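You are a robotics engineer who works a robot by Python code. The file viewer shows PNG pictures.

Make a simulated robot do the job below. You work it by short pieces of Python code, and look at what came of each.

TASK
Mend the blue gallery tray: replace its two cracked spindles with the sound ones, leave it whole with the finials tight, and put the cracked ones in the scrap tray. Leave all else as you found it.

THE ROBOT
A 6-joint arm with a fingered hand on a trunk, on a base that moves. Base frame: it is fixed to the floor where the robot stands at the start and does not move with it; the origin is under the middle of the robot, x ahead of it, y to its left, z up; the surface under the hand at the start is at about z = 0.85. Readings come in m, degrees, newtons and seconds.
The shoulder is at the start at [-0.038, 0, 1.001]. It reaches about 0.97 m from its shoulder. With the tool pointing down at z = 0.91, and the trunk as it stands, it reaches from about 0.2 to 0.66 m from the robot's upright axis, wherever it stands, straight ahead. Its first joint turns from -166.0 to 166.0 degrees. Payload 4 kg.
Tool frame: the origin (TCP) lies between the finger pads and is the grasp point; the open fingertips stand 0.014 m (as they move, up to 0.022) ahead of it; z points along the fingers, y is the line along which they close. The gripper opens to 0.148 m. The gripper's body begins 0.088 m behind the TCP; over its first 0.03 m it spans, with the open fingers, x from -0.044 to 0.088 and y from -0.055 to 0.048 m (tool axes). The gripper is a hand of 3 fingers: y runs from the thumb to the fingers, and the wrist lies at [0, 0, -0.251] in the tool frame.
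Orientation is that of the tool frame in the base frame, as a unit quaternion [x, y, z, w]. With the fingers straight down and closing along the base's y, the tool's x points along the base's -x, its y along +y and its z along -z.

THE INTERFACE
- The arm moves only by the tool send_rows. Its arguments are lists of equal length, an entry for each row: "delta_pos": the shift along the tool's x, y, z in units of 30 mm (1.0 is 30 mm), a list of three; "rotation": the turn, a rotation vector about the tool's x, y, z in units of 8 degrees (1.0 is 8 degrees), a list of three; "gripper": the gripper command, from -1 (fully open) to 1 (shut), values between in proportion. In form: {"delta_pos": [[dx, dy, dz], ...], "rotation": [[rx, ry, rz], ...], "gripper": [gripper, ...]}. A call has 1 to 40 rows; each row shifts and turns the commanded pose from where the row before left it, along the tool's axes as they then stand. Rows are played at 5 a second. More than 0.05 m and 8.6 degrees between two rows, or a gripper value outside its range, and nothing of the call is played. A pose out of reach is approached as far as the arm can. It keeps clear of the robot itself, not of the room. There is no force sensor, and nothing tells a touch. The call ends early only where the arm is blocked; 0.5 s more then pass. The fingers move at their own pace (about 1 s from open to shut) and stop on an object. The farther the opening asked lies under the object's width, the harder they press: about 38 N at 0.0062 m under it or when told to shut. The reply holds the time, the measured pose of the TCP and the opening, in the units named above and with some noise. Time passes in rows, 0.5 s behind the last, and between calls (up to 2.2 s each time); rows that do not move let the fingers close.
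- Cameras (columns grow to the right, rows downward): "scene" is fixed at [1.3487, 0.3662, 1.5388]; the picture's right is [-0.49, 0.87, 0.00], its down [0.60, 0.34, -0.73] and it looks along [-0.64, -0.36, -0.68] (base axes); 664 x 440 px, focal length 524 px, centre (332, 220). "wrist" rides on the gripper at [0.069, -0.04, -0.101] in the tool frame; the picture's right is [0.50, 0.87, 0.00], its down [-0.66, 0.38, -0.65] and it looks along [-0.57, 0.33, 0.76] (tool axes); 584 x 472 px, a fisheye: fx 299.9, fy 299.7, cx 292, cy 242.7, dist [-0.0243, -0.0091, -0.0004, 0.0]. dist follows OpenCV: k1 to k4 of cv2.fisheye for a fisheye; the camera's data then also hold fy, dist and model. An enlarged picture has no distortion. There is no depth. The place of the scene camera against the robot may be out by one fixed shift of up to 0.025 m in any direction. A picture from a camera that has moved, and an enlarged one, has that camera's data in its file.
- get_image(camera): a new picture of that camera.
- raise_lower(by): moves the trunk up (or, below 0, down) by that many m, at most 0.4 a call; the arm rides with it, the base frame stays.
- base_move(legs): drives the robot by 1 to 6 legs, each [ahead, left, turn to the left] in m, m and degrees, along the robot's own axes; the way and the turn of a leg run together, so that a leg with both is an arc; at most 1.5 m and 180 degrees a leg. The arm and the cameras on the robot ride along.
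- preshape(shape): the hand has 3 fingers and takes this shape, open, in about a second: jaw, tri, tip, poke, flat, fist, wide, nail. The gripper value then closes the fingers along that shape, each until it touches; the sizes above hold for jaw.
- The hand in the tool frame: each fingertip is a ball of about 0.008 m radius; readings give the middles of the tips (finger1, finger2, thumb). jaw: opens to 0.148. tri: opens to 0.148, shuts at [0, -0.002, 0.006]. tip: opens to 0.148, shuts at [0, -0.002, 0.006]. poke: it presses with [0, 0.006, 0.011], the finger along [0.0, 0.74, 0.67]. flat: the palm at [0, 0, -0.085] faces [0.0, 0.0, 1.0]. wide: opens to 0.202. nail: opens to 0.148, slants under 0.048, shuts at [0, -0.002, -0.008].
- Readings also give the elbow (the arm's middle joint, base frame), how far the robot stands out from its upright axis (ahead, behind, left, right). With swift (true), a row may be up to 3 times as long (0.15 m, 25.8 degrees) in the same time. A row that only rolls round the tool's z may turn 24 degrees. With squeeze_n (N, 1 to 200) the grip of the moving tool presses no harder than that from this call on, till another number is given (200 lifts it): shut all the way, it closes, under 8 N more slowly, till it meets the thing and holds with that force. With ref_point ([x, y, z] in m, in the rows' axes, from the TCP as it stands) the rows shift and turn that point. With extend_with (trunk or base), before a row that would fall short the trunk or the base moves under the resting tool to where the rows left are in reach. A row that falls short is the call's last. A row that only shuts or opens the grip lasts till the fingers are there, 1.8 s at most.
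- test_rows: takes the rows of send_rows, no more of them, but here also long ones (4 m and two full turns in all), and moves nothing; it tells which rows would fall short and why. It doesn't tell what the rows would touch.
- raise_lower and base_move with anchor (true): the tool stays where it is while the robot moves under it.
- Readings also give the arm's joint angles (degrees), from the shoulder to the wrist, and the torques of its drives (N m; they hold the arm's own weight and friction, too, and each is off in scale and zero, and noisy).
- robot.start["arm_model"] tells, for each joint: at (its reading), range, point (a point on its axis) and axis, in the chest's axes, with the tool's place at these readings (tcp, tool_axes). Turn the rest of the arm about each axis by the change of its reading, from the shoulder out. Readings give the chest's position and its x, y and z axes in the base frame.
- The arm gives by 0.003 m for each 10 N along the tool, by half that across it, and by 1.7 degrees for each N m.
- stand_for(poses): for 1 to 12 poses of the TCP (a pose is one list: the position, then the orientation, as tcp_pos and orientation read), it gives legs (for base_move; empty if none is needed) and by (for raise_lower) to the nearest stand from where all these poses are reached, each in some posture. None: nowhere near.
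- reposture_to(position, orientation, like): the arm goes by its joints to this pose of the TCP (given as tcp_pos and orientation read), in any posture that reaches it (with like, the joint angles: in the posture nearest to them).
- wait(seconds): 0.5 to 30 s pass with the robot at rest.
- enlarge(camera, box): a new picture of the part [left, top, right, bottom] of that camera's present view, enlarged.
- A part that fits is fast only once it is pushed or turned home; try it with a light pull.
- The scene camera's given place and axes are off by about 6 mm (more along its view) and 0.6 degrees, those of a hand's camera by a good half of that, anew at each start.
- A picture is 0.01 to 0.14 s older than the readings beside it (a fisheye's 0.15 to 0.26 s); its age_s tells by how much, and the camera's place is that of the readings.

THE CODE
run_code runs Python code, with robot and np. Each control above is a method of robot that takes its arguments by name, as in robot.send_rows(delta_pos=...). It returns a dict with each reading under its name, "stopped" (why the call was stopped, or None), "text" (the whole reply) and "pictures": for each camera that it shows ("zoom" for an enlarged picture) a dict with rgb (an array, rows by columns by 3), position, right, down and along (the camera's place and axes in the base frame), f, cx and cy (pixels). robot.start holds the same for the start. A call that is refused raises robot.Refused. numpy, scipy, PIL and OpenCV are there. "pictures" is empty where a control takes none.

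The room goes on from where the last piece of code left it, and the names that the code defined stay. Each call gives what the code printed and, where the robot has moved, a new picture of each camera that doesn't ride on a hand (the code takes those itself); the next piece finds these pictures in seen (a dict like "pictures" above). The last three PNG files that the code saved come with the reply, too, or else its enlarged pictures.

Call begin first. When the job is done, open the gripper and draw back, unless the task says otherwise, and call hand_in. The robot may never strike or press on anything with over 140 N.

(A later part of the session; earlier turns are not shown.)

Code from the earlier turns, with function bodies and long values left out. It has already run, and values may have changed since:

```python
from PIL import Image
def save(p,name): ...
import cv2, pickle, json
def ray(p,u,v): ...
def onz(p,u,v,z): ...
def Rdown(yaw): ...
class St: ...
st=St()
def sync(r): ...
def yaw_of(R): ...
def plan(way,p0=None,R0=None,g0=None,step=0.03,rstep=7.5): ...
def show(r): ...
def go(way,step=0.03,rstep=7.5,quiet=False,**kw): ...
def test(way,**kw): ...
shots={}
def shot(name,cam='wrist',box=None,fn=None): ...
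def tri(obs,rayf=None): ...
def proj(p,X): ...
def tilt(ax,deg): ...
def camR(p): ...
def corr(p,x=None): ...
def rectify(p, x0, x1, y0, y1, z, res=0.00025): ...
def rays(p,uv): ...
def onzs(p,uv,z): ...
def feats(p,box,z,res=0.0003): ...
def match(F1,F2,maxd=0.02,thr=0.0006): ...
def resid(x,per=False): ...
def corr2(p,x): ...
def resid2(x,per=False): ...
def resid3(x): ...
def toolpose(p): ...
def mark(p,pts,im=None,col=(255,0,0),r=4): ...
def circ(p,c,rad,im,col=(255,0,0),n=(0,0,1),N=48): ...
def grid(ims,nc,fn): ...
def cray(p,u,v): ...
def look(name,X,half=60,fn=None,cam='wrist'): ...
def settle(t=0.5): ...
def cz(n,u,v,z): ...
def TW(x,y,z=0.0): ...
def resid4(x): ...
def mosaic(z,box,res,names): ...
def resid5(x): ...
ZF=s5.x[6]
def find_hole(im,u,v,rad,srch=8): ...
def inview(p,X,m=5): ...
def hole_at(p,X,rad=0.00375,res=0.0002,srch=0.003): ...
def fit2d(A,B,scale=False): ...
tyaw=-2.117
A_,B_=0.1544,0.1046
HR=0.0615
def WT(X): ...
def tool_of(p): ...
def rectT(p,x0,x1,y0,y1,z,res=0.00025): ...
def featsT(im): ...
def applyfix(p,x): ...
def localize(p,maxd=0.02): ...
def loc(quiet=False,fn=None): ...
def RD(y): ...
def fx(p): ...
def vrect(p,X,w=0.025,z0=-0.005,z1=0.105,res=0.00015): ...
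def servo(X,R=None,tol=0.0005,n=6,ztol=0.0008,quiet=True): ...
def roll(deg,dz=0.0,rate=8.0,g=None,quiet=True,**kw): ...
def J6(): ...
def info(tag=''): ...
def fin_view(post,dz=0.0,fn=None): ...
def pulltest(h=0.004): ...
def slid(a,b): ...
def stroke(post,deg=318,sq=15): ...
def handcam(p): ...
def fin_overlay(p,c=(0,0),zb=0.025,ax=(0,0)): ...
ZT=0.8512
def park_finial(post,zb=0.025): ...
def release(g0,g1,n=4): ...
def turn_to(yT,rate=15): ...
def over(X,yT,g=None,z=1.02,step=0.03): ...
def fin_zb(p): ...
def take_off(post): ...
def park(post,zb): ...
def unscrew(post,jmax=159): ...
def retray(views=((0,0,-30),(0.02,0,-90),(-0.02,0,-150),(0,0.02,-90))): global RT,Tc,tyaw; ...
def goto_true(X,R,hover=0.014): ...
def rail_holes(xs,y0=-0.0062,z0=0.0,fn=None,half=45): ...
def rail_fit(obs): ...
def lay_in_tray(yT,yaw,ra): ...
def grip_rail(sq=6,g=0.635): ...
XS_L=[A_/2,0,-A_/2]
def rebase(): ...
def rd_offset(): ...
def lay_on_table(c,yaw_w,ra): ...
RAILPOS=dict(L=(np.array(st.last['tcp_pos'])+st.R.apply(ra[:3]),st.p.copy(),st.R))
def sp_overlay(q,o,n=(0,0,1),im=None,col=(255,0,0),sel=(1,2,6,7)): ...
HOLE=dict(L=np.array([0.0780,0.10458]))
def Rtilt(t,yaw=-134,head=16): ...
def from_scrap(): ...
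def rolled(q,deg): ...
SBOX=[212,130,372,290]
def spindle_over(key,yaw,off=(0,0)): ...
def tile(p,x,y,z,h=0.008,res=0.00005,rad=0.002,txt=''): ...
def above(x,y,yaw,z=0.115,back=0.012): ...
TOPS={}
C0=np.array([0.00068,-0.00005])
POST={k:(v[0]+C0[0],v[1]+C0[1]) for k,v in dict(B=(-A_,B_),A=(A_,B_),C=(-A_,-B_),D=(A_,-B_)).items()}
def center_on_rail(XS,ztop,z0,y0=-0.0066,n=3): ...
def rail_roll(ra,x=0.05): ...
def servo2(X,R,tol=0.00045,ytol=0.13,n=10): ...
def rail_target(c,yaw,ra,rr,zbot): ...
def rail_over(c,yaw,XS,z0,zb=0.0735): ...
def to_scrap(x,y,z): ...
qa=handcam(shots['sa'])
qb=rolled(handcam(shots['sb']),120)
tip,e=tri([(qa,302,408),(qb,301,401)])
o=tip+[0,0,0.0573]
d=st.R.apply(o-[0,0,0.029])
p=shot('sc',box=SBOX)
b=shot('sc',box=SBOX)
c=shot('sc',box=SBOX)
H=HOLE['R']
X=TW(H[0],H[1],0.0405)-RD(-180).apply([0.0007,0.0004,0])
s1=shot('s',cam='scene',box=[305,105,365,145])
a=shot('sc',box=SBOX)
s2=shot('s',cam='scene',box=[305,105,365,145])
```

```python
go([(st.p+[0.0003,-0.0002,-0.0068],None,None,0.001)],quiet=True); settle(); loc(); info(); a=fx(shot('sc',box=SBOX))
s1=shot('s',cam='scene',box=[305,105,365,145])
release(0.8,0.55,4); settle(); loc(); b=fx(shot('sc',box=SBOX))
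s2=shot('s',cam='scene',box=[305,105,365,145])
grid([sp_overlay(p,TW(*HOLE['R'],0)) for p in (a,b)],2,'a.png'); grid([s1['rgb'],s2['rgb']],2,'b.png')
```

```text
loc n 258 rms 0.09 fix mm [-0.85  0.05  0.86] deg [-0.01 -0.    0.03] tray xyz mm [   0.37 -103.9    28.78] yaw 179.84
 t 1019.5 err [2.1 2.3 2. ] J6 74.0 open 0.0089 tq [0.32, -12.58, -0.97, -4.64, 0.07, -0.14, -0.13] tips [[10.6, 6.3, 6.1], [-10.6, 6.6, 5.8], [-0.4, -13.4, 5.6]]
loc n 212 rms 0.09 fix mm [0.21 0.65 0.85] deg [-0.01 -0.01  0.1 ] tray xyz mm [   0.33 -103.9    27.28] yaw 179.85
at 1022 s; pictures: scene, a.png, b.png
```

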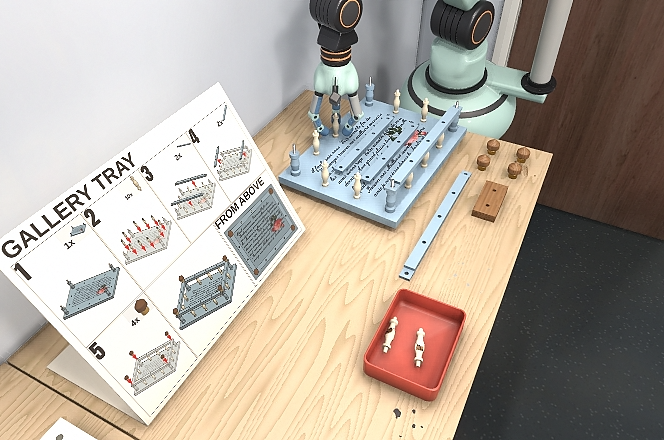

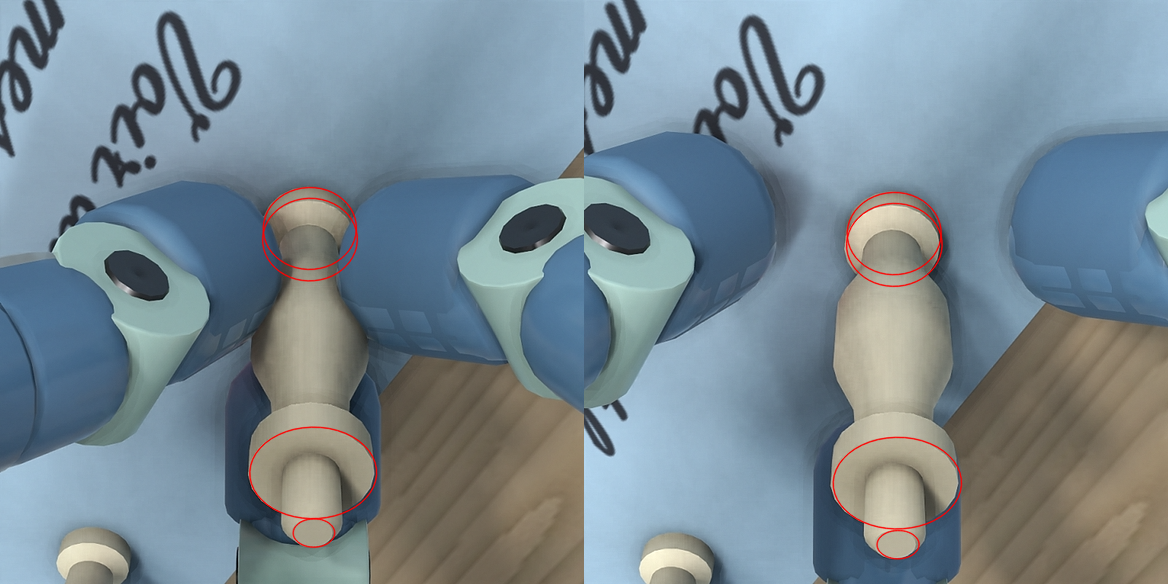

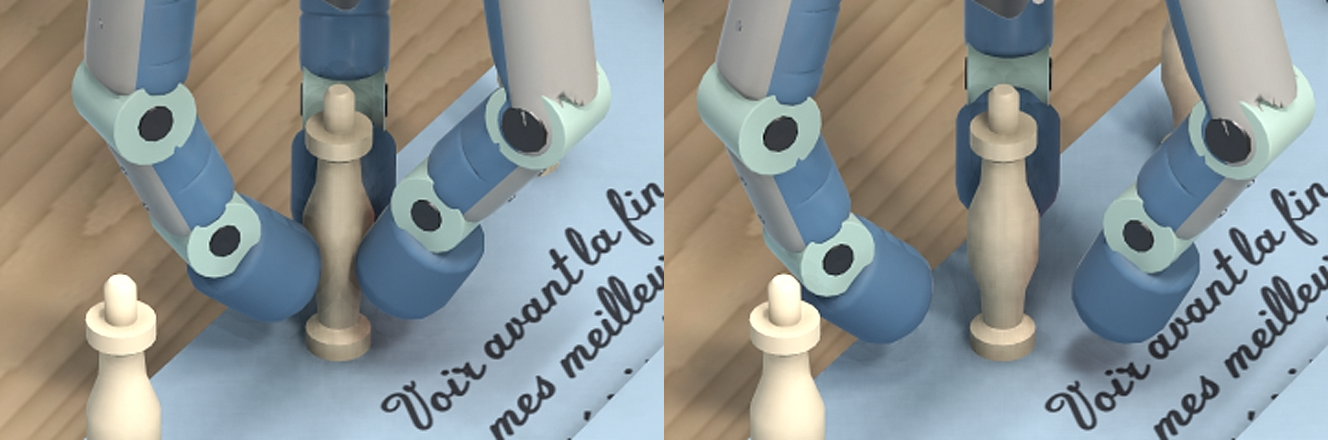

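```python
go([(st.p+[0,0,0.05],None,None,0.008),([st.p[0],st.p[1],1.0],None,None,0.02)],quiet=True); settle(); loc(); rebase()
tiles=[]
for name,(x,y),z,yaw in [('F+',(A_,B_/3),0.0573,-200),('F-',(A_,-B_/3),0.0573,-200),('N+',(-A_,B_/3),0.0573,-40),('N-',(-A_,-B_/3),0.0573,-20),('R-',(-A_/2,-B_),0.0573,20),('R0',(0,-B_),0.0573,30),('R+',(A_/2,-B_),0.0573,50)]:
    x+=C0[0]; above(x,y,yaw); p=fx(look('t_'+name,TW(x,y,z),half=40)); TOPS[name]=p; tiles.append(tile(p,x,y,z,txt=name))
grid(tiles,4,'c.png')
rebase(); c,pc,Rc=RAILPOS['R']
over(TW(0,0),-90,0.3,z=1.0); over(pc,-180-tyaw,0.3,z=1.0); go([([pc[0],pc[1],0.90],None,None,0.015),([pc[0],pc[1],0.875],None,None,0.005)],quiet=True); settle()
z0=st.last['tcp_pos'][2]-ZT-0.012
a=center_on_rail(XS_L,0.008,z0); a=center_on_rail(XS_L,0.003,0.008); info()
grip_rail(); obs=rail_holes(XS_L,z0=0.003); ra=rail_fit(obs)
go([(st.p+[0,0,0.008],None,None,0.001),(st.p+[0,0,0.02],None,None,0.004)],quiet=True); settle(); info()
obs=rail_holes(XS_L,z0=0.003); ra=rail_fit(obs); rr0=rail_roll(ra)
shot('r1',box=[132,10,452,330],fn='a.png'); shot('s',cam='scene',box=[380,170,500,290],fn='b.png')
```

```text
loc n 384 rms 0.10 fix mm [-0.04 -0.27 -0.71] deg [-0.01 -0.02  0.03] tray xyz mm [  -0.76 -103.23  121.45] yaw 179.86
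loc n 323 rms 0.08 fix mm [ 0.44  0.26 -0.91] deg [-0.   -0.02  0.05] tray xyz mm [ 93.56  22.56 114.96] yaw 159.99
loc n 436 rms 0.09 fix mm [ 0.4  -0.33  0.83] deg [-0.   -0.05 -0.03] tray xyz mm [ 94.21 -47.11 115.48] yaw 159.91
loc n 411 rms 0.09 fix mm [ 0.06 -1.04 -0.83] deg [-0.05  0.01  0.06] tray xyz mm [-90.59  21.96 114.89] yaw -39.93
loc n 353 rms 0.09 fix mm [-0.82 -0.48  0.67] deg [-0.    0.03  0.02] tray xyz mm [-90.26 -25.45 114.75] yaw -20.13
loc n 251 rms 0.08 fix mm [-0.25 -0.71  0.89] deg [-0.01  0.01  0.04] tray xyz mm [-34.69 -57.6  115.04] yaw 19.89
loc n 233 rms 0.09 fix mm [-0.53  0.38 -0.51] deg [ 0.01  0.01 -0.05] tray xyz mm [ 33.21 -51.27 115.63] yaw 30.10
loc n 205 rms 0.09 fix mm [-0.01  0.    0.1 ] deg [-0.  -0.   0.1] tray xyz mm [ 89.44 -43.3  115.04] yaw 49.89
  hole 0.0772 [76.47 -9.09 10.7 ] score 0.95 r 3.65
  hole 0 [ 0.74 -9.16 10.7 ] score 0.78 r 3.67
  hole -0.0772 [-75.28  -9.29  10.7 ] score 0.81 r 3.63
rail in hand: centre mm [-0.41 -8.65 12.67] yaw 0.11 pitch 0.13 res [-0.02 -0.01  0.02  0.02  0.   -0.01]
  hole 0.0772 [78.  -6.2  8. ] score 0.95 r 3.74
  hole 0 [ 0.42 -6.33  8.  ] score 0.76 r 3.73
  hole -0.0772 [-77.47  -6.49   8.  ] score 0.80 r 3.72
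rail in hand: centre mm [ 0.75 -6.51  7.43] yaw 0.15 pitch 0.14 res [-0.01 -0.01  0.01  0.01  0.   -0.01]
  hole 0.0772 [76.89 -6.01  8.  ] score 0.95 r 3.71
  hole 0 [ 0.1  -6.15  8.  ] score 0.76 r 3.71
  hole -0.0772 [-77.    -6.28   8.  ] score 0.77 r 3.69
rail in hand: centre mm [-0.2  -6.    8.48] yaw 0.14 pitch 0.13 res [-0.01  0.    0.01 -0.    0.    0.  ]
  hole 0.0772 [76.9  -6.04  8.  ] score 0.96 r 3.71
  hole 0 [ 0.11 -6.16  8.  ] score 0.75 r 3.70
  hole -0.0772 [-76.96  -6.33   8.  ] score 0.82 r 3.68
rail in hand: centre mm [-0.19 -6.03  8.49] yaw 0.15 pitch 0.13 res [-0.01 -0.01  0.01  0.02  0.   -0.01]
  hole 0.0772 [77.29 -6.98  3.  ] score 0.95 r 3.72
  hole 0 [ 0.45 -7.14  3.  ] score 0.78 r 3.70
  hole -0.0772 [-76.67  -7.23   3.  ] score 0.81 r 3.68
rail in hand: centre mm [ 0.19 -6.99  3.41] yaw 0.13 pitch 0.13 res [-0.    0.01  0.   -0.02  0.    0.01]
 t 1064.0 err [-0.  -0.8 -1.5] J6 109.0 open 0.0517 tq [-0.97, -19.42, -0.9, -6.11, 0.1, -0.21, -0.11] tips [[28.6, 16.9, 5.9], [-28.7, 17.3, 6.1], [-0.3, -34.1, 5.6]]
grip t 1065.7 err [ 0.1 -0.6 -1.7] J6 109.0 open 0.0329 tq [-1.37, -20.26, -0.65, -5.76, 0.04, 0.0, -0.13] tips [[16.5, 9.4, 4.3], [-15.6, 10.2, 3.8], [0.0, -22.4, 5.1]]
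grip t 1067.2 err [-0.  -0.8 -1.4] J6 109.0 open 0.0312 tq [-1.08, -19.75, -0.87, -5.9, 0.09, -0.13, -0.14] tips [[16.5, 9.4, 4.3], [-15.6, 10.2, 3.8], [0.0, -22.4, 5.1]]
  hole 0.0772 [77.22 -6.35  3.  ] score 0.96 r 3.70
  hole 0 [ 0.37 -6.38  3.  ] score 0.77 r 3.73
  hole -0.0772 [-76.76  -6.54   3.  ] score 0.82 r 3.68
rail in hand: centre mm [ 0.11 -6.3   3.4 ] yaw 0.11 pitch 0.13 res [-0.   -0.02  0.    0.04  0.   -0.02]
 t 1070.2 err [-0.7 -0.7 -1. ] J6 109.0 open 0.0311 tq [-0.94, -20.11, -0.41, -6.58, 0.08, -0.11, -0.12] tips [[16.5, 9.4, 4.3], [-15.8, 9.1, 3.7], [0.0, -22.4, 5.1]]
  hole 0.0772 [77.05 -6.54  3.  ] score 0.97 r 3.70
  hole 0 [ 0.51 -6.97  3.  ] score 0.77 r 3.72
  hole -0.0772 [-76.55  -7.51   3.  ] score 0.79 r 3.70
rail in hand: centre mm [ 0.03 -6.77  3.77] yaw 0.44 pitch 0.24 res [-0.01 -0.02  0.    0.04  0.   -0.02]
roll -1.3 [(9.92, 23.7), (-9.53, 2.8), (-9.93, 24.1), (-11.93, 23.8), (-12.58, 2.6), (-13.08, 2.9), (-15.18, 4.3)]
at 1070 s; pictures: scene, c.png, a.png, b.png
```

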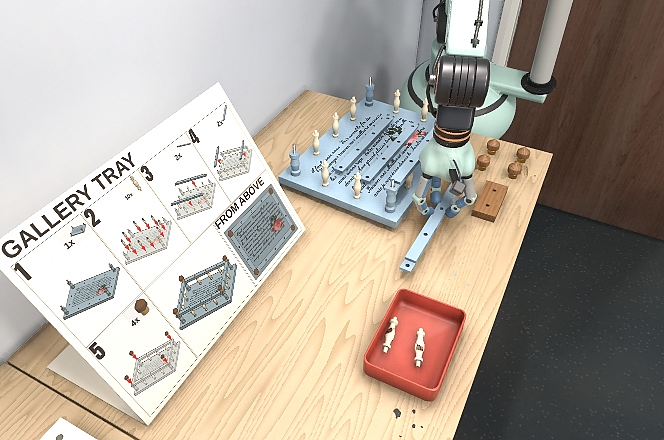

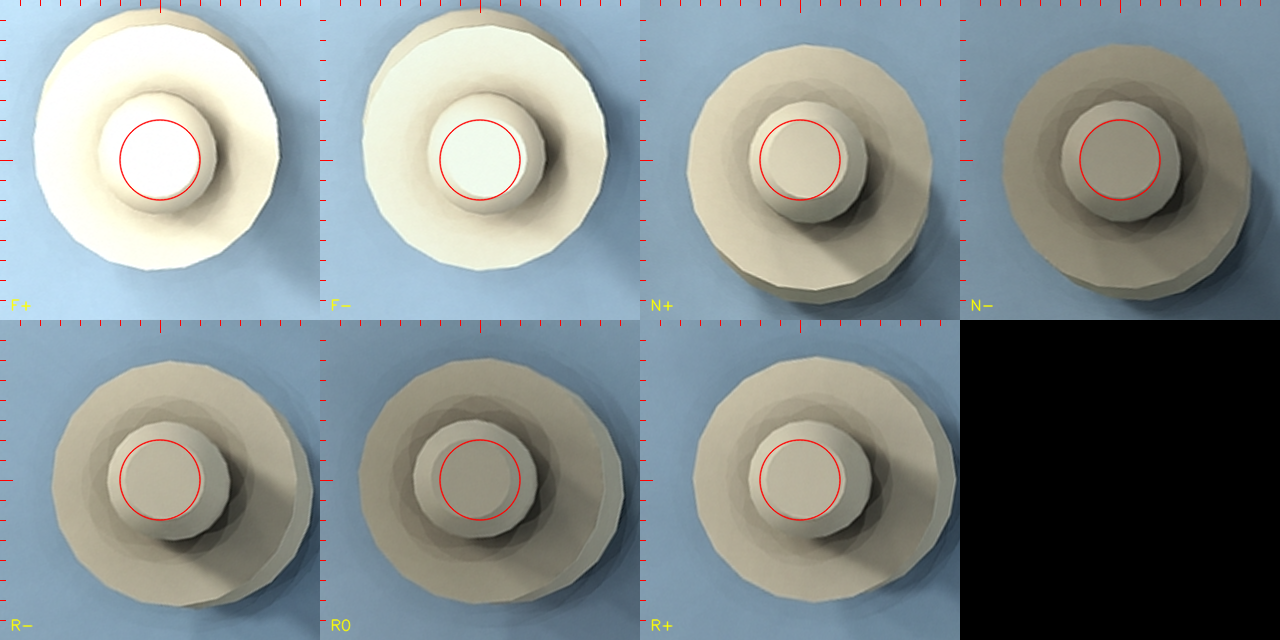

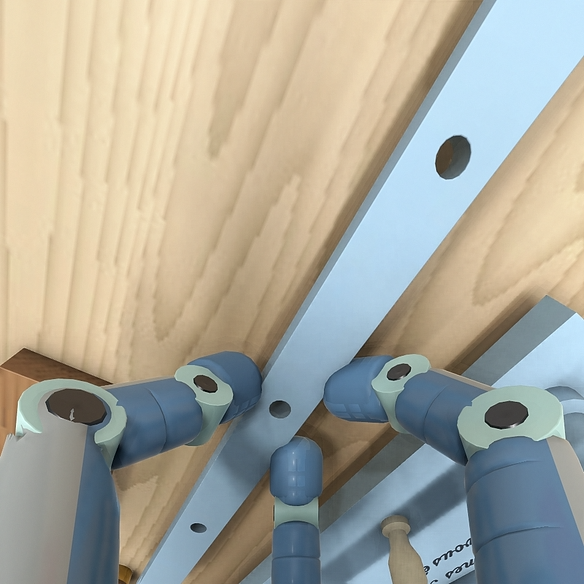

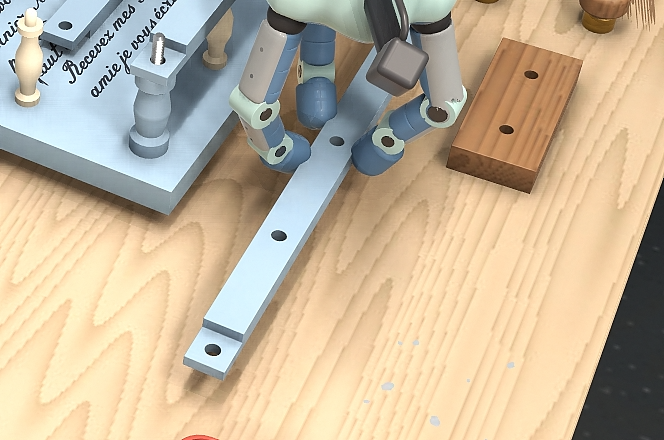

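```python
def rail_over(c,yaw,XS,z0,rr0,zb=0.0735):
    go([([st.p[0],st.p[1],ZF+0.125],None,None,0.008)],quiet=True)
    X=TW(c[0],c[1],0.125)-RD(yaw).apply([0,-0.006,0])
    go([(X,None,None,0.012)],quiet=True); turn_to(yaw,rate=5); go([(None,RD(yaw),None)],quiet=True); settle(); loc()
    obs=rail_holes(XS,z0=z0); ra=rail_fit(obs); rr=rail_roll(ra); rr=rr0 if rr is None else rr
    X,R=rail_target(c,yaw,ra,rr,zb); off=st.p-st.tp
    go([(X+off+[0,0,0.006],(R*st.tR.inv())*st.R,None,0.008),(X+off,None,None,0.002)],quiet=True); settle()
    obs=rail_holes(XS,z0=ra[2]); ra=rail_fit(obs); X,R=rail_target(c,yaw,ra,rr,zb)
    servo2(X,R); obs=rail_holes(XS,z0=ra[2]); ra=rail_fit(obs); return ra,rr
def ends(ra,rr,L):
    E=[WT(st.tp+st.tR.apply(ra[:3]+s*L*np.array([np.cos(ra[3]),np.sin(ra[3]),np.sin(ra[4])])+[0,-0.012*np.sin(rr),0.012])) for s in (1,-1)]
    print('underside at end holes (tray mm)',(np.array(E)*1000).round(2).tolist())
ra,rr=rail_over((C0[0],-B_+C0[1]),-180,XS_L,0.0035,rr0); ends(ra,rr,A_); print(POST)
s1=shot('s',cam='scene',box=[265,125,325,165]); s2=shot('s',cam='scene',box=[340,60,400,100]); grid([s1['rgb'],s2['rgb']],2,'b.png')
```

```text
loc n 378 rms 0.11 fix mm [ 0.16 -0.53  1.12] deg [-0.    0.01  0.04] tray xyz mm [   1.3  -111.08  123.89] yaw 180.24
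  hole 0.0772 [77.03 -6.21  3.5 ] score 0.92 r 3.71
  hole 0 [ 0.06 -6.72  3.5 ] score 0.85 r 3.73
  hole -0.0772 [-77.85  -7.32   3.5 ] score 0.90 r 3.74
rail in hand: centre mm [-0.05 -6.7   3.66] yaw 0.55 pitch 0.44 res [-0.01 -0.01  0.    0.03  0.   -0.01]
roll -1.7 [(11.83, 2.6), (9.88, 18.7), (-9.93, 15.3), (-11.88, 17.3)]
  hole 0.0772 [77.06 -6.19  3.66] score 0.86 r 3.74
  hole 0 [-0.04 -6.66  3.66] score 0.85 r 3.75
  hole -0.0772 [-78.1   -7.21   3.66] score 0.87 r 3.74
rail in hand: centre mm [-0.04 -6.69  3.65] yaw 0.52 pitch 0.45 res [-0.01 -0.01  0.01  0.02  0.   -0.01]
servo 9 False left mm [-0.    0.01  0.16] deg [-0.08  0.09 -0.23]
  hole 0.0772 [77.04 -6.19  3.65] score 0.86 r 3.74
  hole 0 [-0.04 -6.66  3.65] score 0.86 r 3.75
  hole -0.0772 [-78.09  -7.22   3.65] score 0.87 r 3.75
rail in hand: centre mm [-0.05 -6.69  3.66] yaw 0.52 pitch 0.45 res [-0.01 -0.01  0.01  0.03  0.   -0.01]
underside at end holes (tray mm) [[155.08, -104.02, 73.58], [-153.73, -105.25, 73.09]]
{'B': (np.float64(-0.15372000000000002), np.float64(0.10455)), 'A': (np.float64(0.15508), np.float64(0.10455)), 'C': (np.float64(-0.15372000000000002), np.float64(-0.10464999999999999)), 'D': (np.float64(0.15508), np.float64(-0.10464999999999999))}
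at 1092 s; pictures: scene, b.png
```

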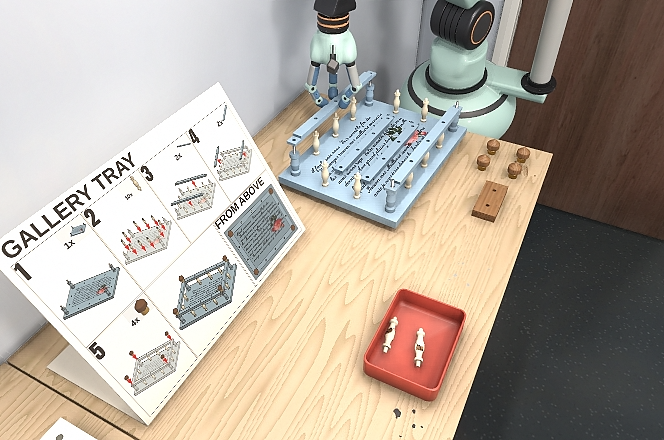

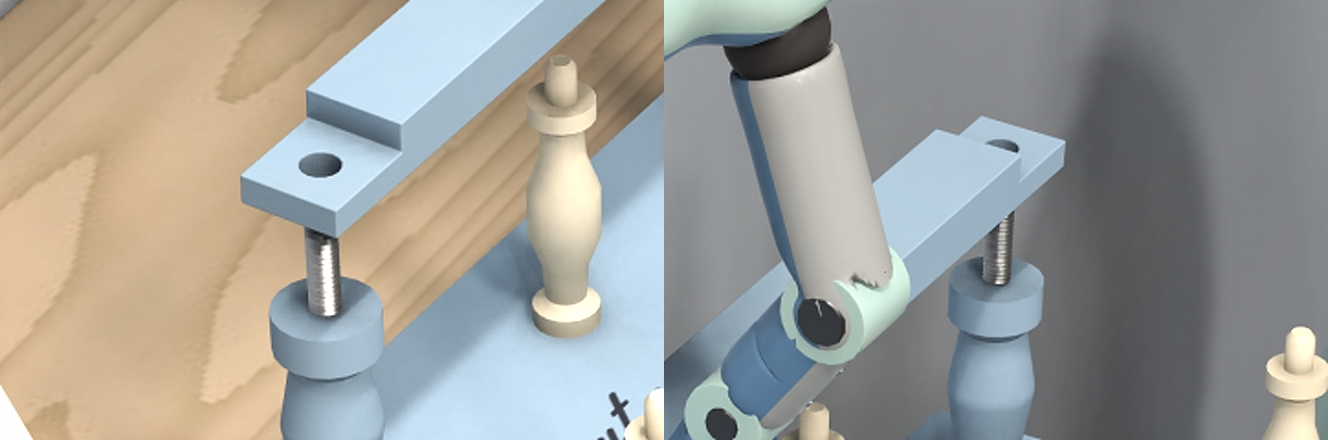

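```python
def seat_rail(XS,ra,steps=(0.009,0.007,0.005)):
    r0=ra.copy()
    for d in steps:
        go([(st.p+[0,0,-d],None,None,0.001)],quiet=True); settle(); loc(quiet=True)
        ra=rail_fit(rail_holes(XS,z0=r0[2])); top=WT(st.tp)[2]-ra[2]; print('rail top z %.1f'%(top*1000))
        if abs(ra[4]-r0[4])>0.015 or ra[2]<r0[2]-0.0012: print('CAUGHT'); return False
    go([(st.p+[0,0,-(top-HR)-0.0012],None,None,0.001)],quiet=True); settle(); loc(quiet=True); info()
    ra=rail_fit(rail_holes(XS,z0=r0[2],fn='a.png')); print('rail top z %.1f'%((WT(st.tp)[2]-ra[2])*1000)); return True
ok=seat_rail(XS_L,ra)
s1=shot('s',cam='scene',box=[265,125,325,165]); s2=shot('s',cam='scene',box=[340,65,400,105]); grid([s1['rgb'],s2['rgb']],2,'b.png')
```

```text
hole 0.0772 [77.04 -6.17  3.66] score 0.93 r 3.72
  hole 0 [-0.04 -6.66  3.66] score 0.86 r 3.75
  hole -0.0772 [-78.1   -7.2    3.66] score 0.89 r 3.74
rail in hand: centre mm [-0.05 -6.67  3.67] yaw 0.52 pitch 0.45 res [-0.01 -0.01  0.01  0.01  0.   -0.01]
rail top z 76.2
  hole 0.0772 [77.05 -6.15  3.66] score 0.96 r 3.70
  hole 0 [-0.04 -6.66  3.66] score 0.85 r 3.75
  hole -0.0772 [-78.1   -7.2    3.66] score 0.91 r 3.74
rail in hand: centre mm [-0.05 -6.67  3.67] yaw 0.53 pitch 0.45 res [-0.01 -0.    0.01  0.    0.   -0.  ]
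rail top z 69.8
  hole 0.0772 [77.04 -6.15  3.66] score 0.95 r 3.71
  hole 0 [-0.04 -6.66  3.66] score 0.85 r 3.76
  hole -0.0772 [-78.1   -7.2    3.66] score 0.89 r 3.74
rail in hand: centre mm [-0.05 -6.66  3.68] yaw 0.53 pitch 0.46 res [-0.01 -0.    0.01  0.01  0.   -0.  ]
rail top z 64.2
 t 1100.0 err [ 1.8 -1.1 -0.9] J6 72.1 open 0.0308 tq [0.63, -12.7, -0.45, -6.14, 0.02, -0.05, -0.11] tips [[17.2, 9.8, 4.1], [-15.1, 10.1, 3.9], [0.0, -22.4, 5.1]]
  hole 0.0772 [77.27 -6.15  3.66] score 0.94 r 3.70
  hole 0 [ 0.26 -6.49  3.66] score 0.80 r 3.75
  hole -0.0772 [-78.05  -6.81   3.66] score 0.83 r 3.77
rail in hand: centre mm [ 0.22 -6.47  3.72] yaw 0.43 pitch 0.61 res [-0.01  0.01  0.01 -0.01 -0.    0.01]
rail top z 61.4
at 1100 s; pictures: scene, a.png, b.png
```

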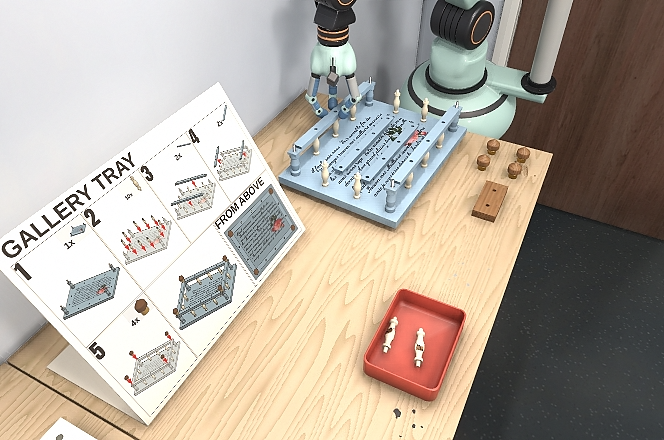

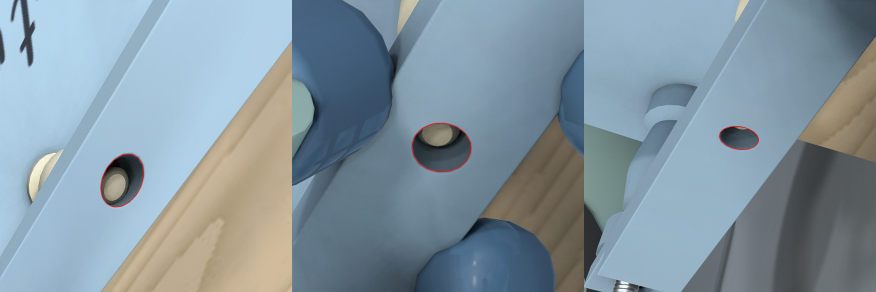

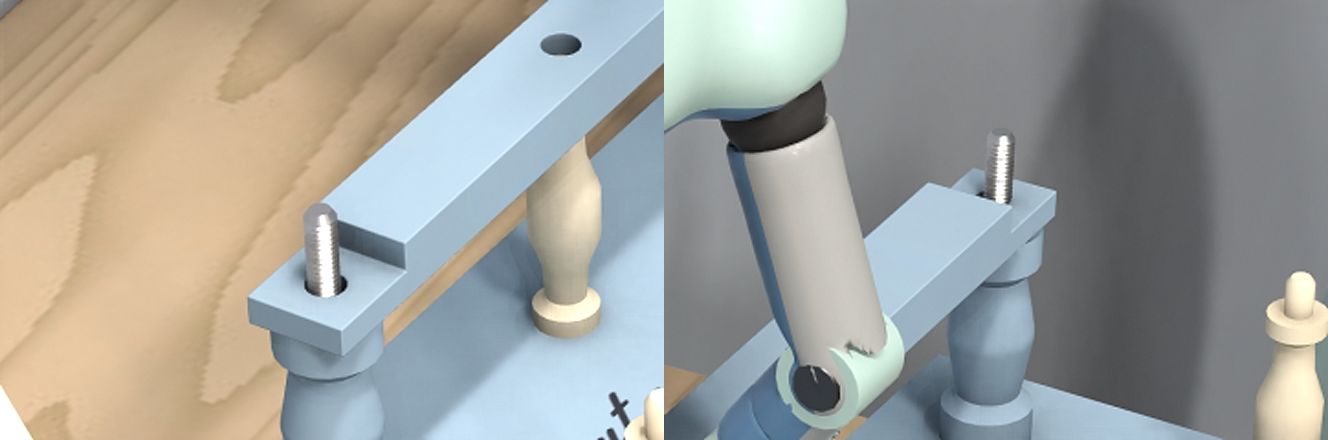

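```python
release(0.58,0.35,3); settle()
go([(st.p+[0,0,0.02],None,None,0.005),([st.p[0],st.p[1],1.0],None,None,0.02)],quiet=True)
def corners(z=0.0555,h=0.016,res=0.00008):
    tiles=[]
    for name,yaw in [('D',-200),('A',-176),('B',-65),('C',4)]:
        x,y=POST[name]; above(x,y,yaw,back=0.004); p=fx(look('t_'+name,TW(x,y,z),half=45))
        im=rectT(p,x-h,x+h,y-h,y+h,z,res); n=im.shape[0]; c=n/2
        for k in (-0.01,0.01):
            u=int(round(c+k/res-0.5))
            for a in range(0,n,20): cv2.line(im,(u,a),(u,a+5),(255,0,0),1); cv2.line(im,(a,u),(a+5,u),(255,0,0),1)
        cv2.putText(im,name,(10,n-10),0,0.6,(255,255,0),1,cv2.LINE_AA); tiles.append(im)
    return [tiles[1],tiles[0],tiles[2],tiles[3]]
grid(corners(),2,'a.png')
for yaw,pos in ((-180,(0,0.09)),(0,(0,-0.09))):
    over(TW(*pos),yaw,0.0,z=1.0); settle(); loc()
    for x in (-A_/2,0,A_/2):
        X=TW(x+C0[0],np.sign(pos[1])*B_+C0[1],HR); p=fx(look('x',X,half=45)); Xh,sc_,rr_=hole_at(p,X)
        if Xh is not None: print(pos,x,((WT(Xh)-WT(X))*1000).round(2),round(sc_,2))
```

```text
loc n 328 rms 0.10 fix mm [-0.1   0.17  0.21] deg [ 0.01 -0.06 -0.04] tray xyz mm [  85.97 -117.78  115.55] yaw 160.15
loc n 434 rms 0.09 fix mm [-1.72 -1.11 -0.31] deg [ 0.02 -0.    0.03] tray xyz mm [ 95.28  63.22 114.91] yaw -175.71
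loc n 381 rms 0.09 fix mm [-1.78 -0.16  0.55] deg [0.03 0.01 0.04] tray xyz mm [-94.72  61.78 114.43] yaw -64.93
loc n 323 rms 0.09 fix mm [-1.4  -0.45 -0.37] deg [-0.01  0.02  0.06] tray xyz mm [-92.95 -66.53 114.24] yaw 4.18
loc n 439 rms 0.08 fix mm [ 0.14 -1.2   0.71] deg [ 0.01 -0.01  0.12] tray xyz mm [  0.65  87.82 120.34] yaw 180.43
(0, 0.09) -0.0772 [0.38 0.28 0.  ] 0.82
(0, 0.09) 0 [0.29 0.33 0.  ] 0.92
(0, 0.09) 0.0772 [0.2 0.4 0. ] 0.98
loc n 290 rms 0.10 fix mm [-0.4  -0.16  0.39] deg [-0.01 -0.    0.06] tray xyz mm [  1.72 -91.16 120.67] yaw 0.25
(0, -0.09) -0.0772 [ 0.79 -0.07  0.  ] 0.92
(0, -0.09) 0 [0.68 0.23 0.  ] 0.92
(0, -0.09) 0.0772 [0.69 0.57 0.  ] 0.91
at 1129 s; pictures: scene, a.png
```

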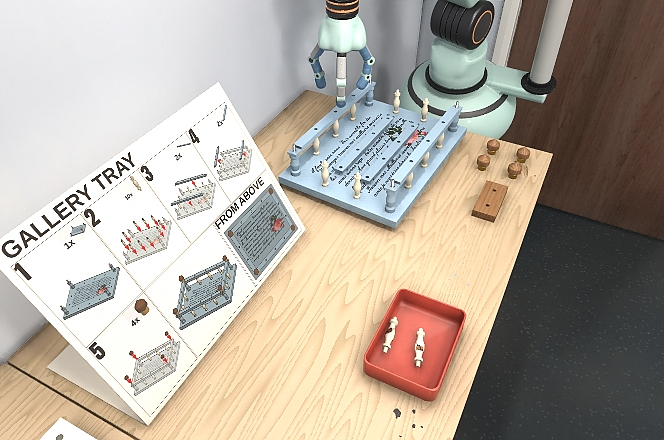

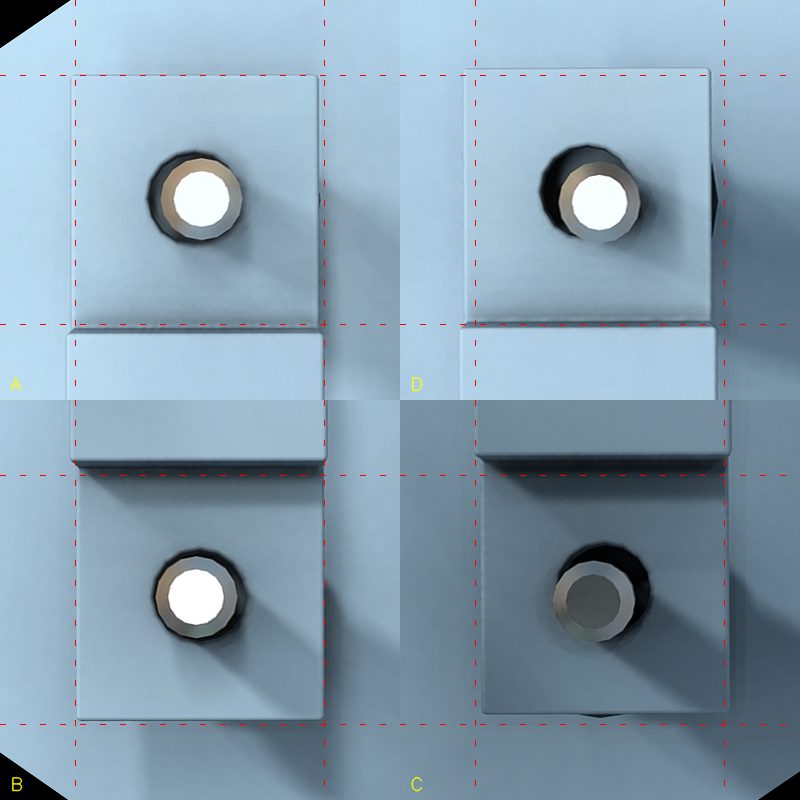

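```python
XS_S=[B_/3,-B_/3,-B_]
def pick_short(yT,yaw):
    X=TW(0,yT,0.025)-RD(yaw).apply([0,-0.0066,0])
    over(X,yaw,0.35,z=1.0); goto_true(X,RD(yaw),hover=0.012)
    a=center_on_rail(XS_S,0.008,0.013); a=center_on_rail(XS_S,0.0028,0.008); info(); loc()
    grip_rail(); ra=rail_fit(rail_holes(XS_S,z0=0.003))
    go([(st.p+[0,0,0.008],None,None,0.001),(st.p+[0,0,0.02],None,None,0.004)],quiet=True); settle(); info()
    ra=rail_fit(rail_holes(XS_S,z0=0.003)); rr0=rail_roll(ra,x=0.055)
    shot('r1',box=[132,10,452,330],fn='a.png'); shot('s',cam='scene',box=[310,95,450,188],fn='b.png'); return ra,rr0
ra,rr0=pick_short(0.029,0)
```

```text
loc n 249 rms 0.09 fix mm [-0.01  0.02  1.11] deg [ 0.01  0.02 -0.03] tray xyz mm [  0.9   33.91 120.53] yaw 0.24
  hole 0.034866666666666664 [36.   -5.96 13.  ] score 0.89 r 3.67
  hole -0.034866666666666664 [-32.98  -6.16  13.  ] score 0.93 r 3.69
  hole -0.1046 [-102.44   -6.23   13.  ] score 0.97 r 3.68
rail in hand: centre mm [ 0.84 -5.68 14.28] yaw 0.17 pitch 0.22 res [-0.04  0.02  0.05 -0.04 -0.01  0.02]
  hole 0.034866666666666664 [34.78 -6.59  8.  ] score 0.92 r 3.74
  hole -0.034866666666666664 [-35.46  -6.79   8.  ] score 0.94 r 3.75
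  hole -0.1046 [-106.24   -6.86    8.  ] score 0.98 r 3.76
rail in hand: centre mm [ 0.02 -6.83  7.49] yaw 0.19 pitch 0.28 res [-0.02  0.02  0.02 -0.04 -0.01  0.02]
  hole 0.034866666666666664 [34.8  -6.62  8.  ] score 0.90 r 3.74
  hole -0.034866666666666664 [-35.42  -6.8    8.  ] score 0.95 r 3.76
  hole -0.1046 [-106.17   -6.9     8.  ] score 0.97 r 3.75
rail in hand: centre mm [ 0.03 -6.85  7.53] yaw 0.19 pitch 0.28 res [-0.02  0.01  0.02 -0.03 -0.01  0.01]
  hole 0.034866666666666664 [34.5  -6.69  2.8 ] score 0.92 r 3.70
  hole -0.034866666666666664 [-34.82  -6.88   2.8 ] score 0.93 r 3.70
  hole -0.1046 [-104.47   -7.08    2.8 ] score 0.98 r 3.69
rail in hand: centre mm [-0.6  -6.55  3.55] yaw 0.21 pitch 0.17 res [-0.01 -0.    0.01  0.   -0.   -0.  ]
  hole 0.034866666666666664 [34.42 -6.56  2.8 ] score 0.93 r 3.69
  hole -0.034866666666666664 [-35.01  -6.72   2.8 ] score 0.93 r 3.72
  hole -0.1046 [-104.9    -6.88    2.8 ] score 0.98 r 3.71
rail in hand: centre mm [-0.67 -6.44  3.46] yaw 0.21 pitch 0.24 res [-0.01  0.    0.01 -0.   -0.    0.  ]
 t 1138.7 err [ 1.  -2.  -0.2] J6 -84.0 open 0.0464 tq [-0.81, -12.73, -0.01, -4.94, 0.06, 0.04, -0.17] tips [[26.8, 15.5, 6.4], [-27.8, 15.2, 6.2], [-0.2, -31.7, 6.1]]
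loc n 76 rms 0.10 fix mm [-1.57 -0.86  1.02] deg [0.   0.   0.03] tray xyz mm [-0.49 35.87 15.34] yaw 0.19
grip t 1140.8 err [ 0.4 -1.3 -1.5] J6 -83.9 open 0.0307 tq [-0.3, -14.16, -0.62, -5.57, 0.07, -0.11, -0.15] tips [[13.5, 9.1, 3.1], [-14.3, 9.5, 3.5], [-0.3, -22.8, 4.7]]
grip t 1142.3 err [ 0.3 -1.2 -1.6] J6 -83.9 open 0.0301 tq [-0.4, -13.82, -0.95, -5.81, -0.04, -0.01, -0.13] tips [[14.4, 8.7, 4.1], [-15.6, 9.3, 4.0], [-0.3, -22.8, 4.7]]
  hole 0.034866666666666664 [33.93 -6.95  3.  ] score 0.85 r 3.70
  hole -0.034866666666666664 [-36.22  -6.38   3.  ] score 0.96 r 3.76
  hole -0.1046 [-106.89   -5.9     3.  ] score 0.97 r 3.74
rail in hand: centre mm [-0.9  -6.76  2.71] yaw -0.34 pitch 0.28 res [-0.01 -0.02  0.01  0.03 -0.   -0.02]
 t 1145.3 err [ 1.5 -1.9 -0.4] J6 -83.9 open 0.0279 tq [-0.23, -14.06, -0.39, -6.02, 0.0, 0.02, -0.09] tips [[14.4, 8.1, 4.6], [-14.9, 9.0, 5.1], [-0.6, -22.6, 4.5]]
  hole 0.034866666666666664 [34.24 -7.77  3.  ] score 0.81 r 3.68
  hole -0.034866666666666664 [-35.64  -7.32   3.  ] score 0.96 r 3.74
  hole -0.1046 [-106.6    -6.99    3.  ] score 0.97 r 3.74
rail in hand: centre mm [-0.84 -7.43  3.43] yaw -0.14 pitch 0.60 res [-0.01 -0.02  0.01  0.04 -0.   -0.02]
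roll 0.9 [(9.83, 23.6), (-9.72, 6.6), (-12.02, 25.3), (-12.68, 3.5), (-13.23, 4.6), (-14.53, 14.4)]
at 1145 s; pictures: scene, a.png, b.png
```

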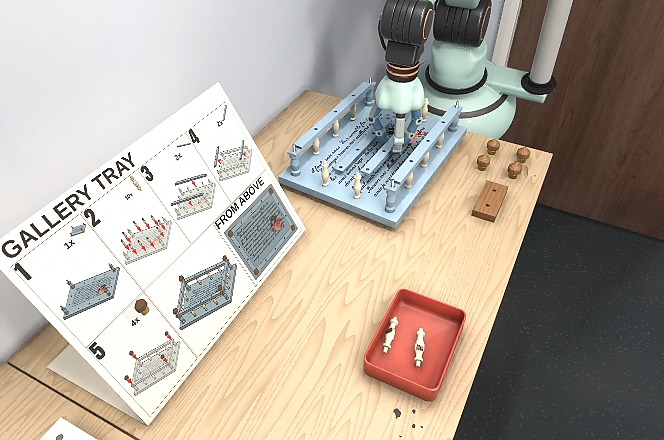

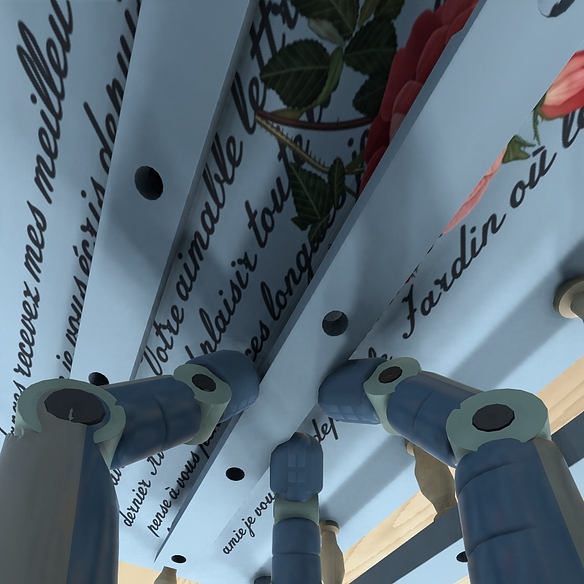

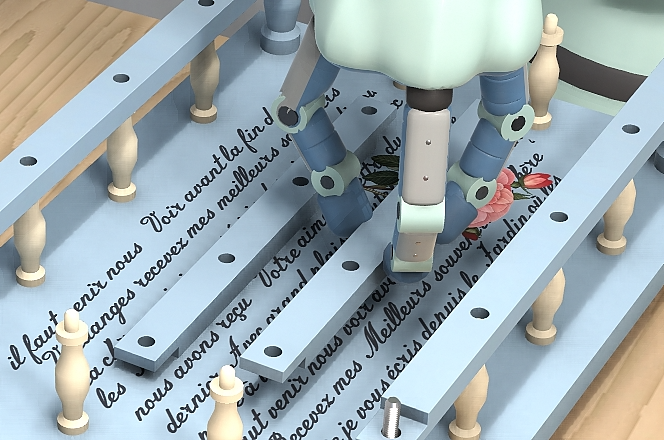

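```python
go([([st.p[0],st.p[1],ZF+0.125],None,None,0.008),(TW(0,0,0.125),None,None,0.01)],quiet=True); turn_to(-90,rate=5)
ra,rr=rail_over((-A_+C0[0]-0.0001,C0[1]),-90,XS_S,0.0035,rr0,zb=0.0675); ends(ra,rr,B_)
s1=shot('s',cam='scene',box=[340,60,400,100]); s2=shot('s',cam='scene',box=[425,85,485,125]); grid([s1['rgb'],s2['rgb']],2,'b.png')
```

```text
loc n 438 rms 0.10 fix mm [ 0.8  -0.62 -0.27] deg [ 0.   -0.02  0.1 ] tray xyz mm [-145.51   -3.13  123.71] yaw -89.66
  hole 0.034866666666666664 [34.39 -7.64  3.5 ] score 0.68 r 3.78
  hole -0.034866666666666664 [-36.03  -7.19   3.5 ] score 0.82 r 3.74
  hole -0.1046 [-107.36   -6.79    3.5 ] score 0.86 r 3.75
rail in hand: centre mm [-0.43 -7.56  3.04] yaw -0.19 pitch 0.50 res [-0.01 -0.01  0.01  0.02 -0.   -0.01]
roll 0.2 [(13.78, 2.9), (12.78, 3.7), (12.18, 4.4), (11.03, 2.9), (10.43, 2.1), (9.88, 29.4), (-9.72, 33.7), (-11.88, 61.5), (-12.78, 6.4)]
  hole 0.034866666666666664 [34.47 -7.74  3.04] score 0.73 r 3.74
  hole -0.034866666666666664 [-35.58  -7.32   3.04] score 0.85 r 3.73
  hole -0.1046 [-106.58   -6.97    3.04] score 0.86 r 3.73
rail in hand: centre mm [-0.5  -7.51  3.13] yaw -0.16 pitch 0.52 res [-0.01 -0.01  0.01  0.02 -0.   -0.01]
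servo 0 True left mm [-0.27 -0.02 -0.62] deg [ 0.34 -0.03 -0.  ]
  hole 0.034866666666666664 [34.45 -7.72  3.13] score 0.72 r 3.74
  hole -0.034866666666666664 [-35.65  -7.3    3.13] score 0.86 r 3.73
  hole -0.1046 [-106.71   -6.93    3.13] score 0.88 r 3.73
rail in hand: centre mm [-0.51 -7.5   3.17] yaw -0.16 pitch 0.53 res [-0.01 -0.01  0.01  0.02 -0.   -0.01]
underside at end holes (tray mm) [[-153.56, 104.47, 67.43], [-153.54, -104.73, 68.74]]
at 1160 s; pictures: scene, b.png
```

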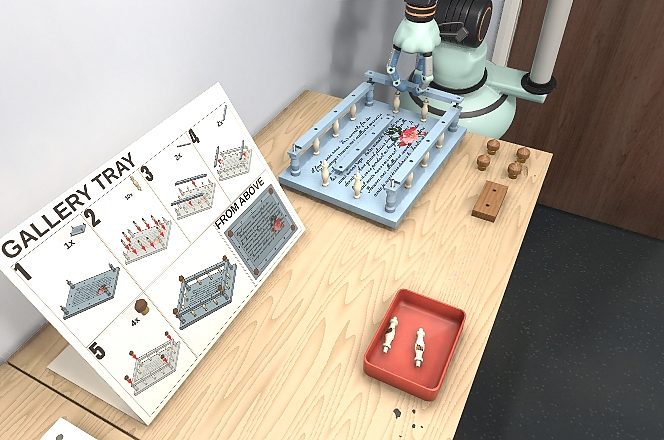

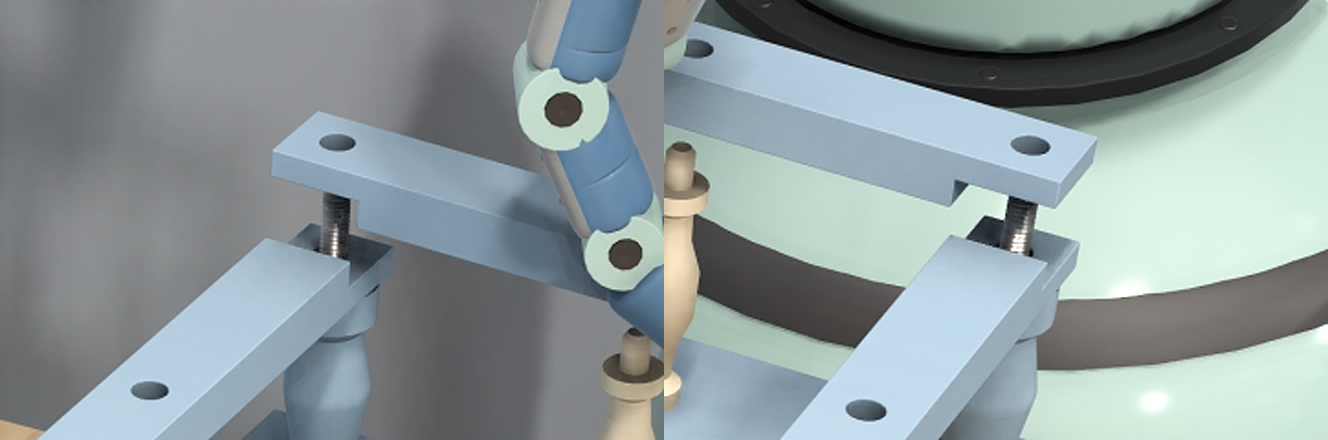

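```python
ok=seat_rail(XS_S,ra,steps=(0.007,0.004,0.004))
s1=shot('s',cam='scene',box=[340,65,400,105]); s2=shot('s',cam='scene',box=[425,90,485,130]); grid([s1['rgb'],s2['rgb']],2,'b.png')
```

```text
hole 0.034866666666666664 [34.37 -7.67  3.17] score 0.83 r 3.71
  hole -0.034866666666666664 [-35.68  -7.29   3.17] score 0.86 r 3.73
  hole -0.1046 [-106.78   -6.92    3.17] score 0.88 r 3.73
rail in hand: centre mm [-0.63 -7.43  3.32] yaw -0.13 pitch 0.58 res [-0.01 -0.    0.01  0.01 -0.   -0.  ]
rail top z 72.7
  hole 0.034866666666666664 [34.34 -7.66  3.17] score 0.89 r 3.68
  hole -0.034866666666666664 [-35.68  -7.29   3.17] score 0.86 r 3.73
  hole -0.1046 [-106.83   -6.91    3.17] score 0.76 r 3.80
rail in hand: centre mm [-0.69 -7.4   3.41] yaw -0.12 pitch 0.62 res [-0.01 -0.    0.01  0.   -0.   -0.  ]
rail top z 68.8
  hole 0.034866666666666664 [34.34 -7.67  3.17] score 0.88 r 3.68
  hole -0.034866666666666664 [-35.68  -7.29   3.17] score 0.87 r 3.73
  hole -0.1046 [-107.01   -6.98    3.17] score 0.47 r 3.95
rail in hand: centre mm [-0.74 -7.38  3.52] yaw -0.06 pitch 0.73 res [-0.01 -0.01  0.01  0.03 -0.   -0.01]
rail top z 64.5
 t 1166.9 err [ 2.2 -3.3  0.3] J6 0.9 open 0.0281 tq [-0.1, -5.91, -0.11, -5.48, 0.03, 0.05, -0.16] tips [[14.4, 8.1, 4.6], [-14.9, 9.0, 5.1], [-0.6, -22.6, 4.5]]
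  hole 0.034866666666666664 [34.19 -7.55  3.17] score 0.89 r 3.70
  hole -0.034866666666666664 [-35.56  -7.27   3.17] score 0.79 r 3.73
  hole -0.1046 [-105.49   -7.07    3.17] score 0.58 r 3.84
rail in hand: centre mm [-0.7  -7.4   3.22] yaw -0.17 pitch 0.09 res [-0.01 -0.01  0.01  0.03 -0.   -0.01]
rail top z 61.9
at 1167 s; pictures: scene, a.png, b.png
```

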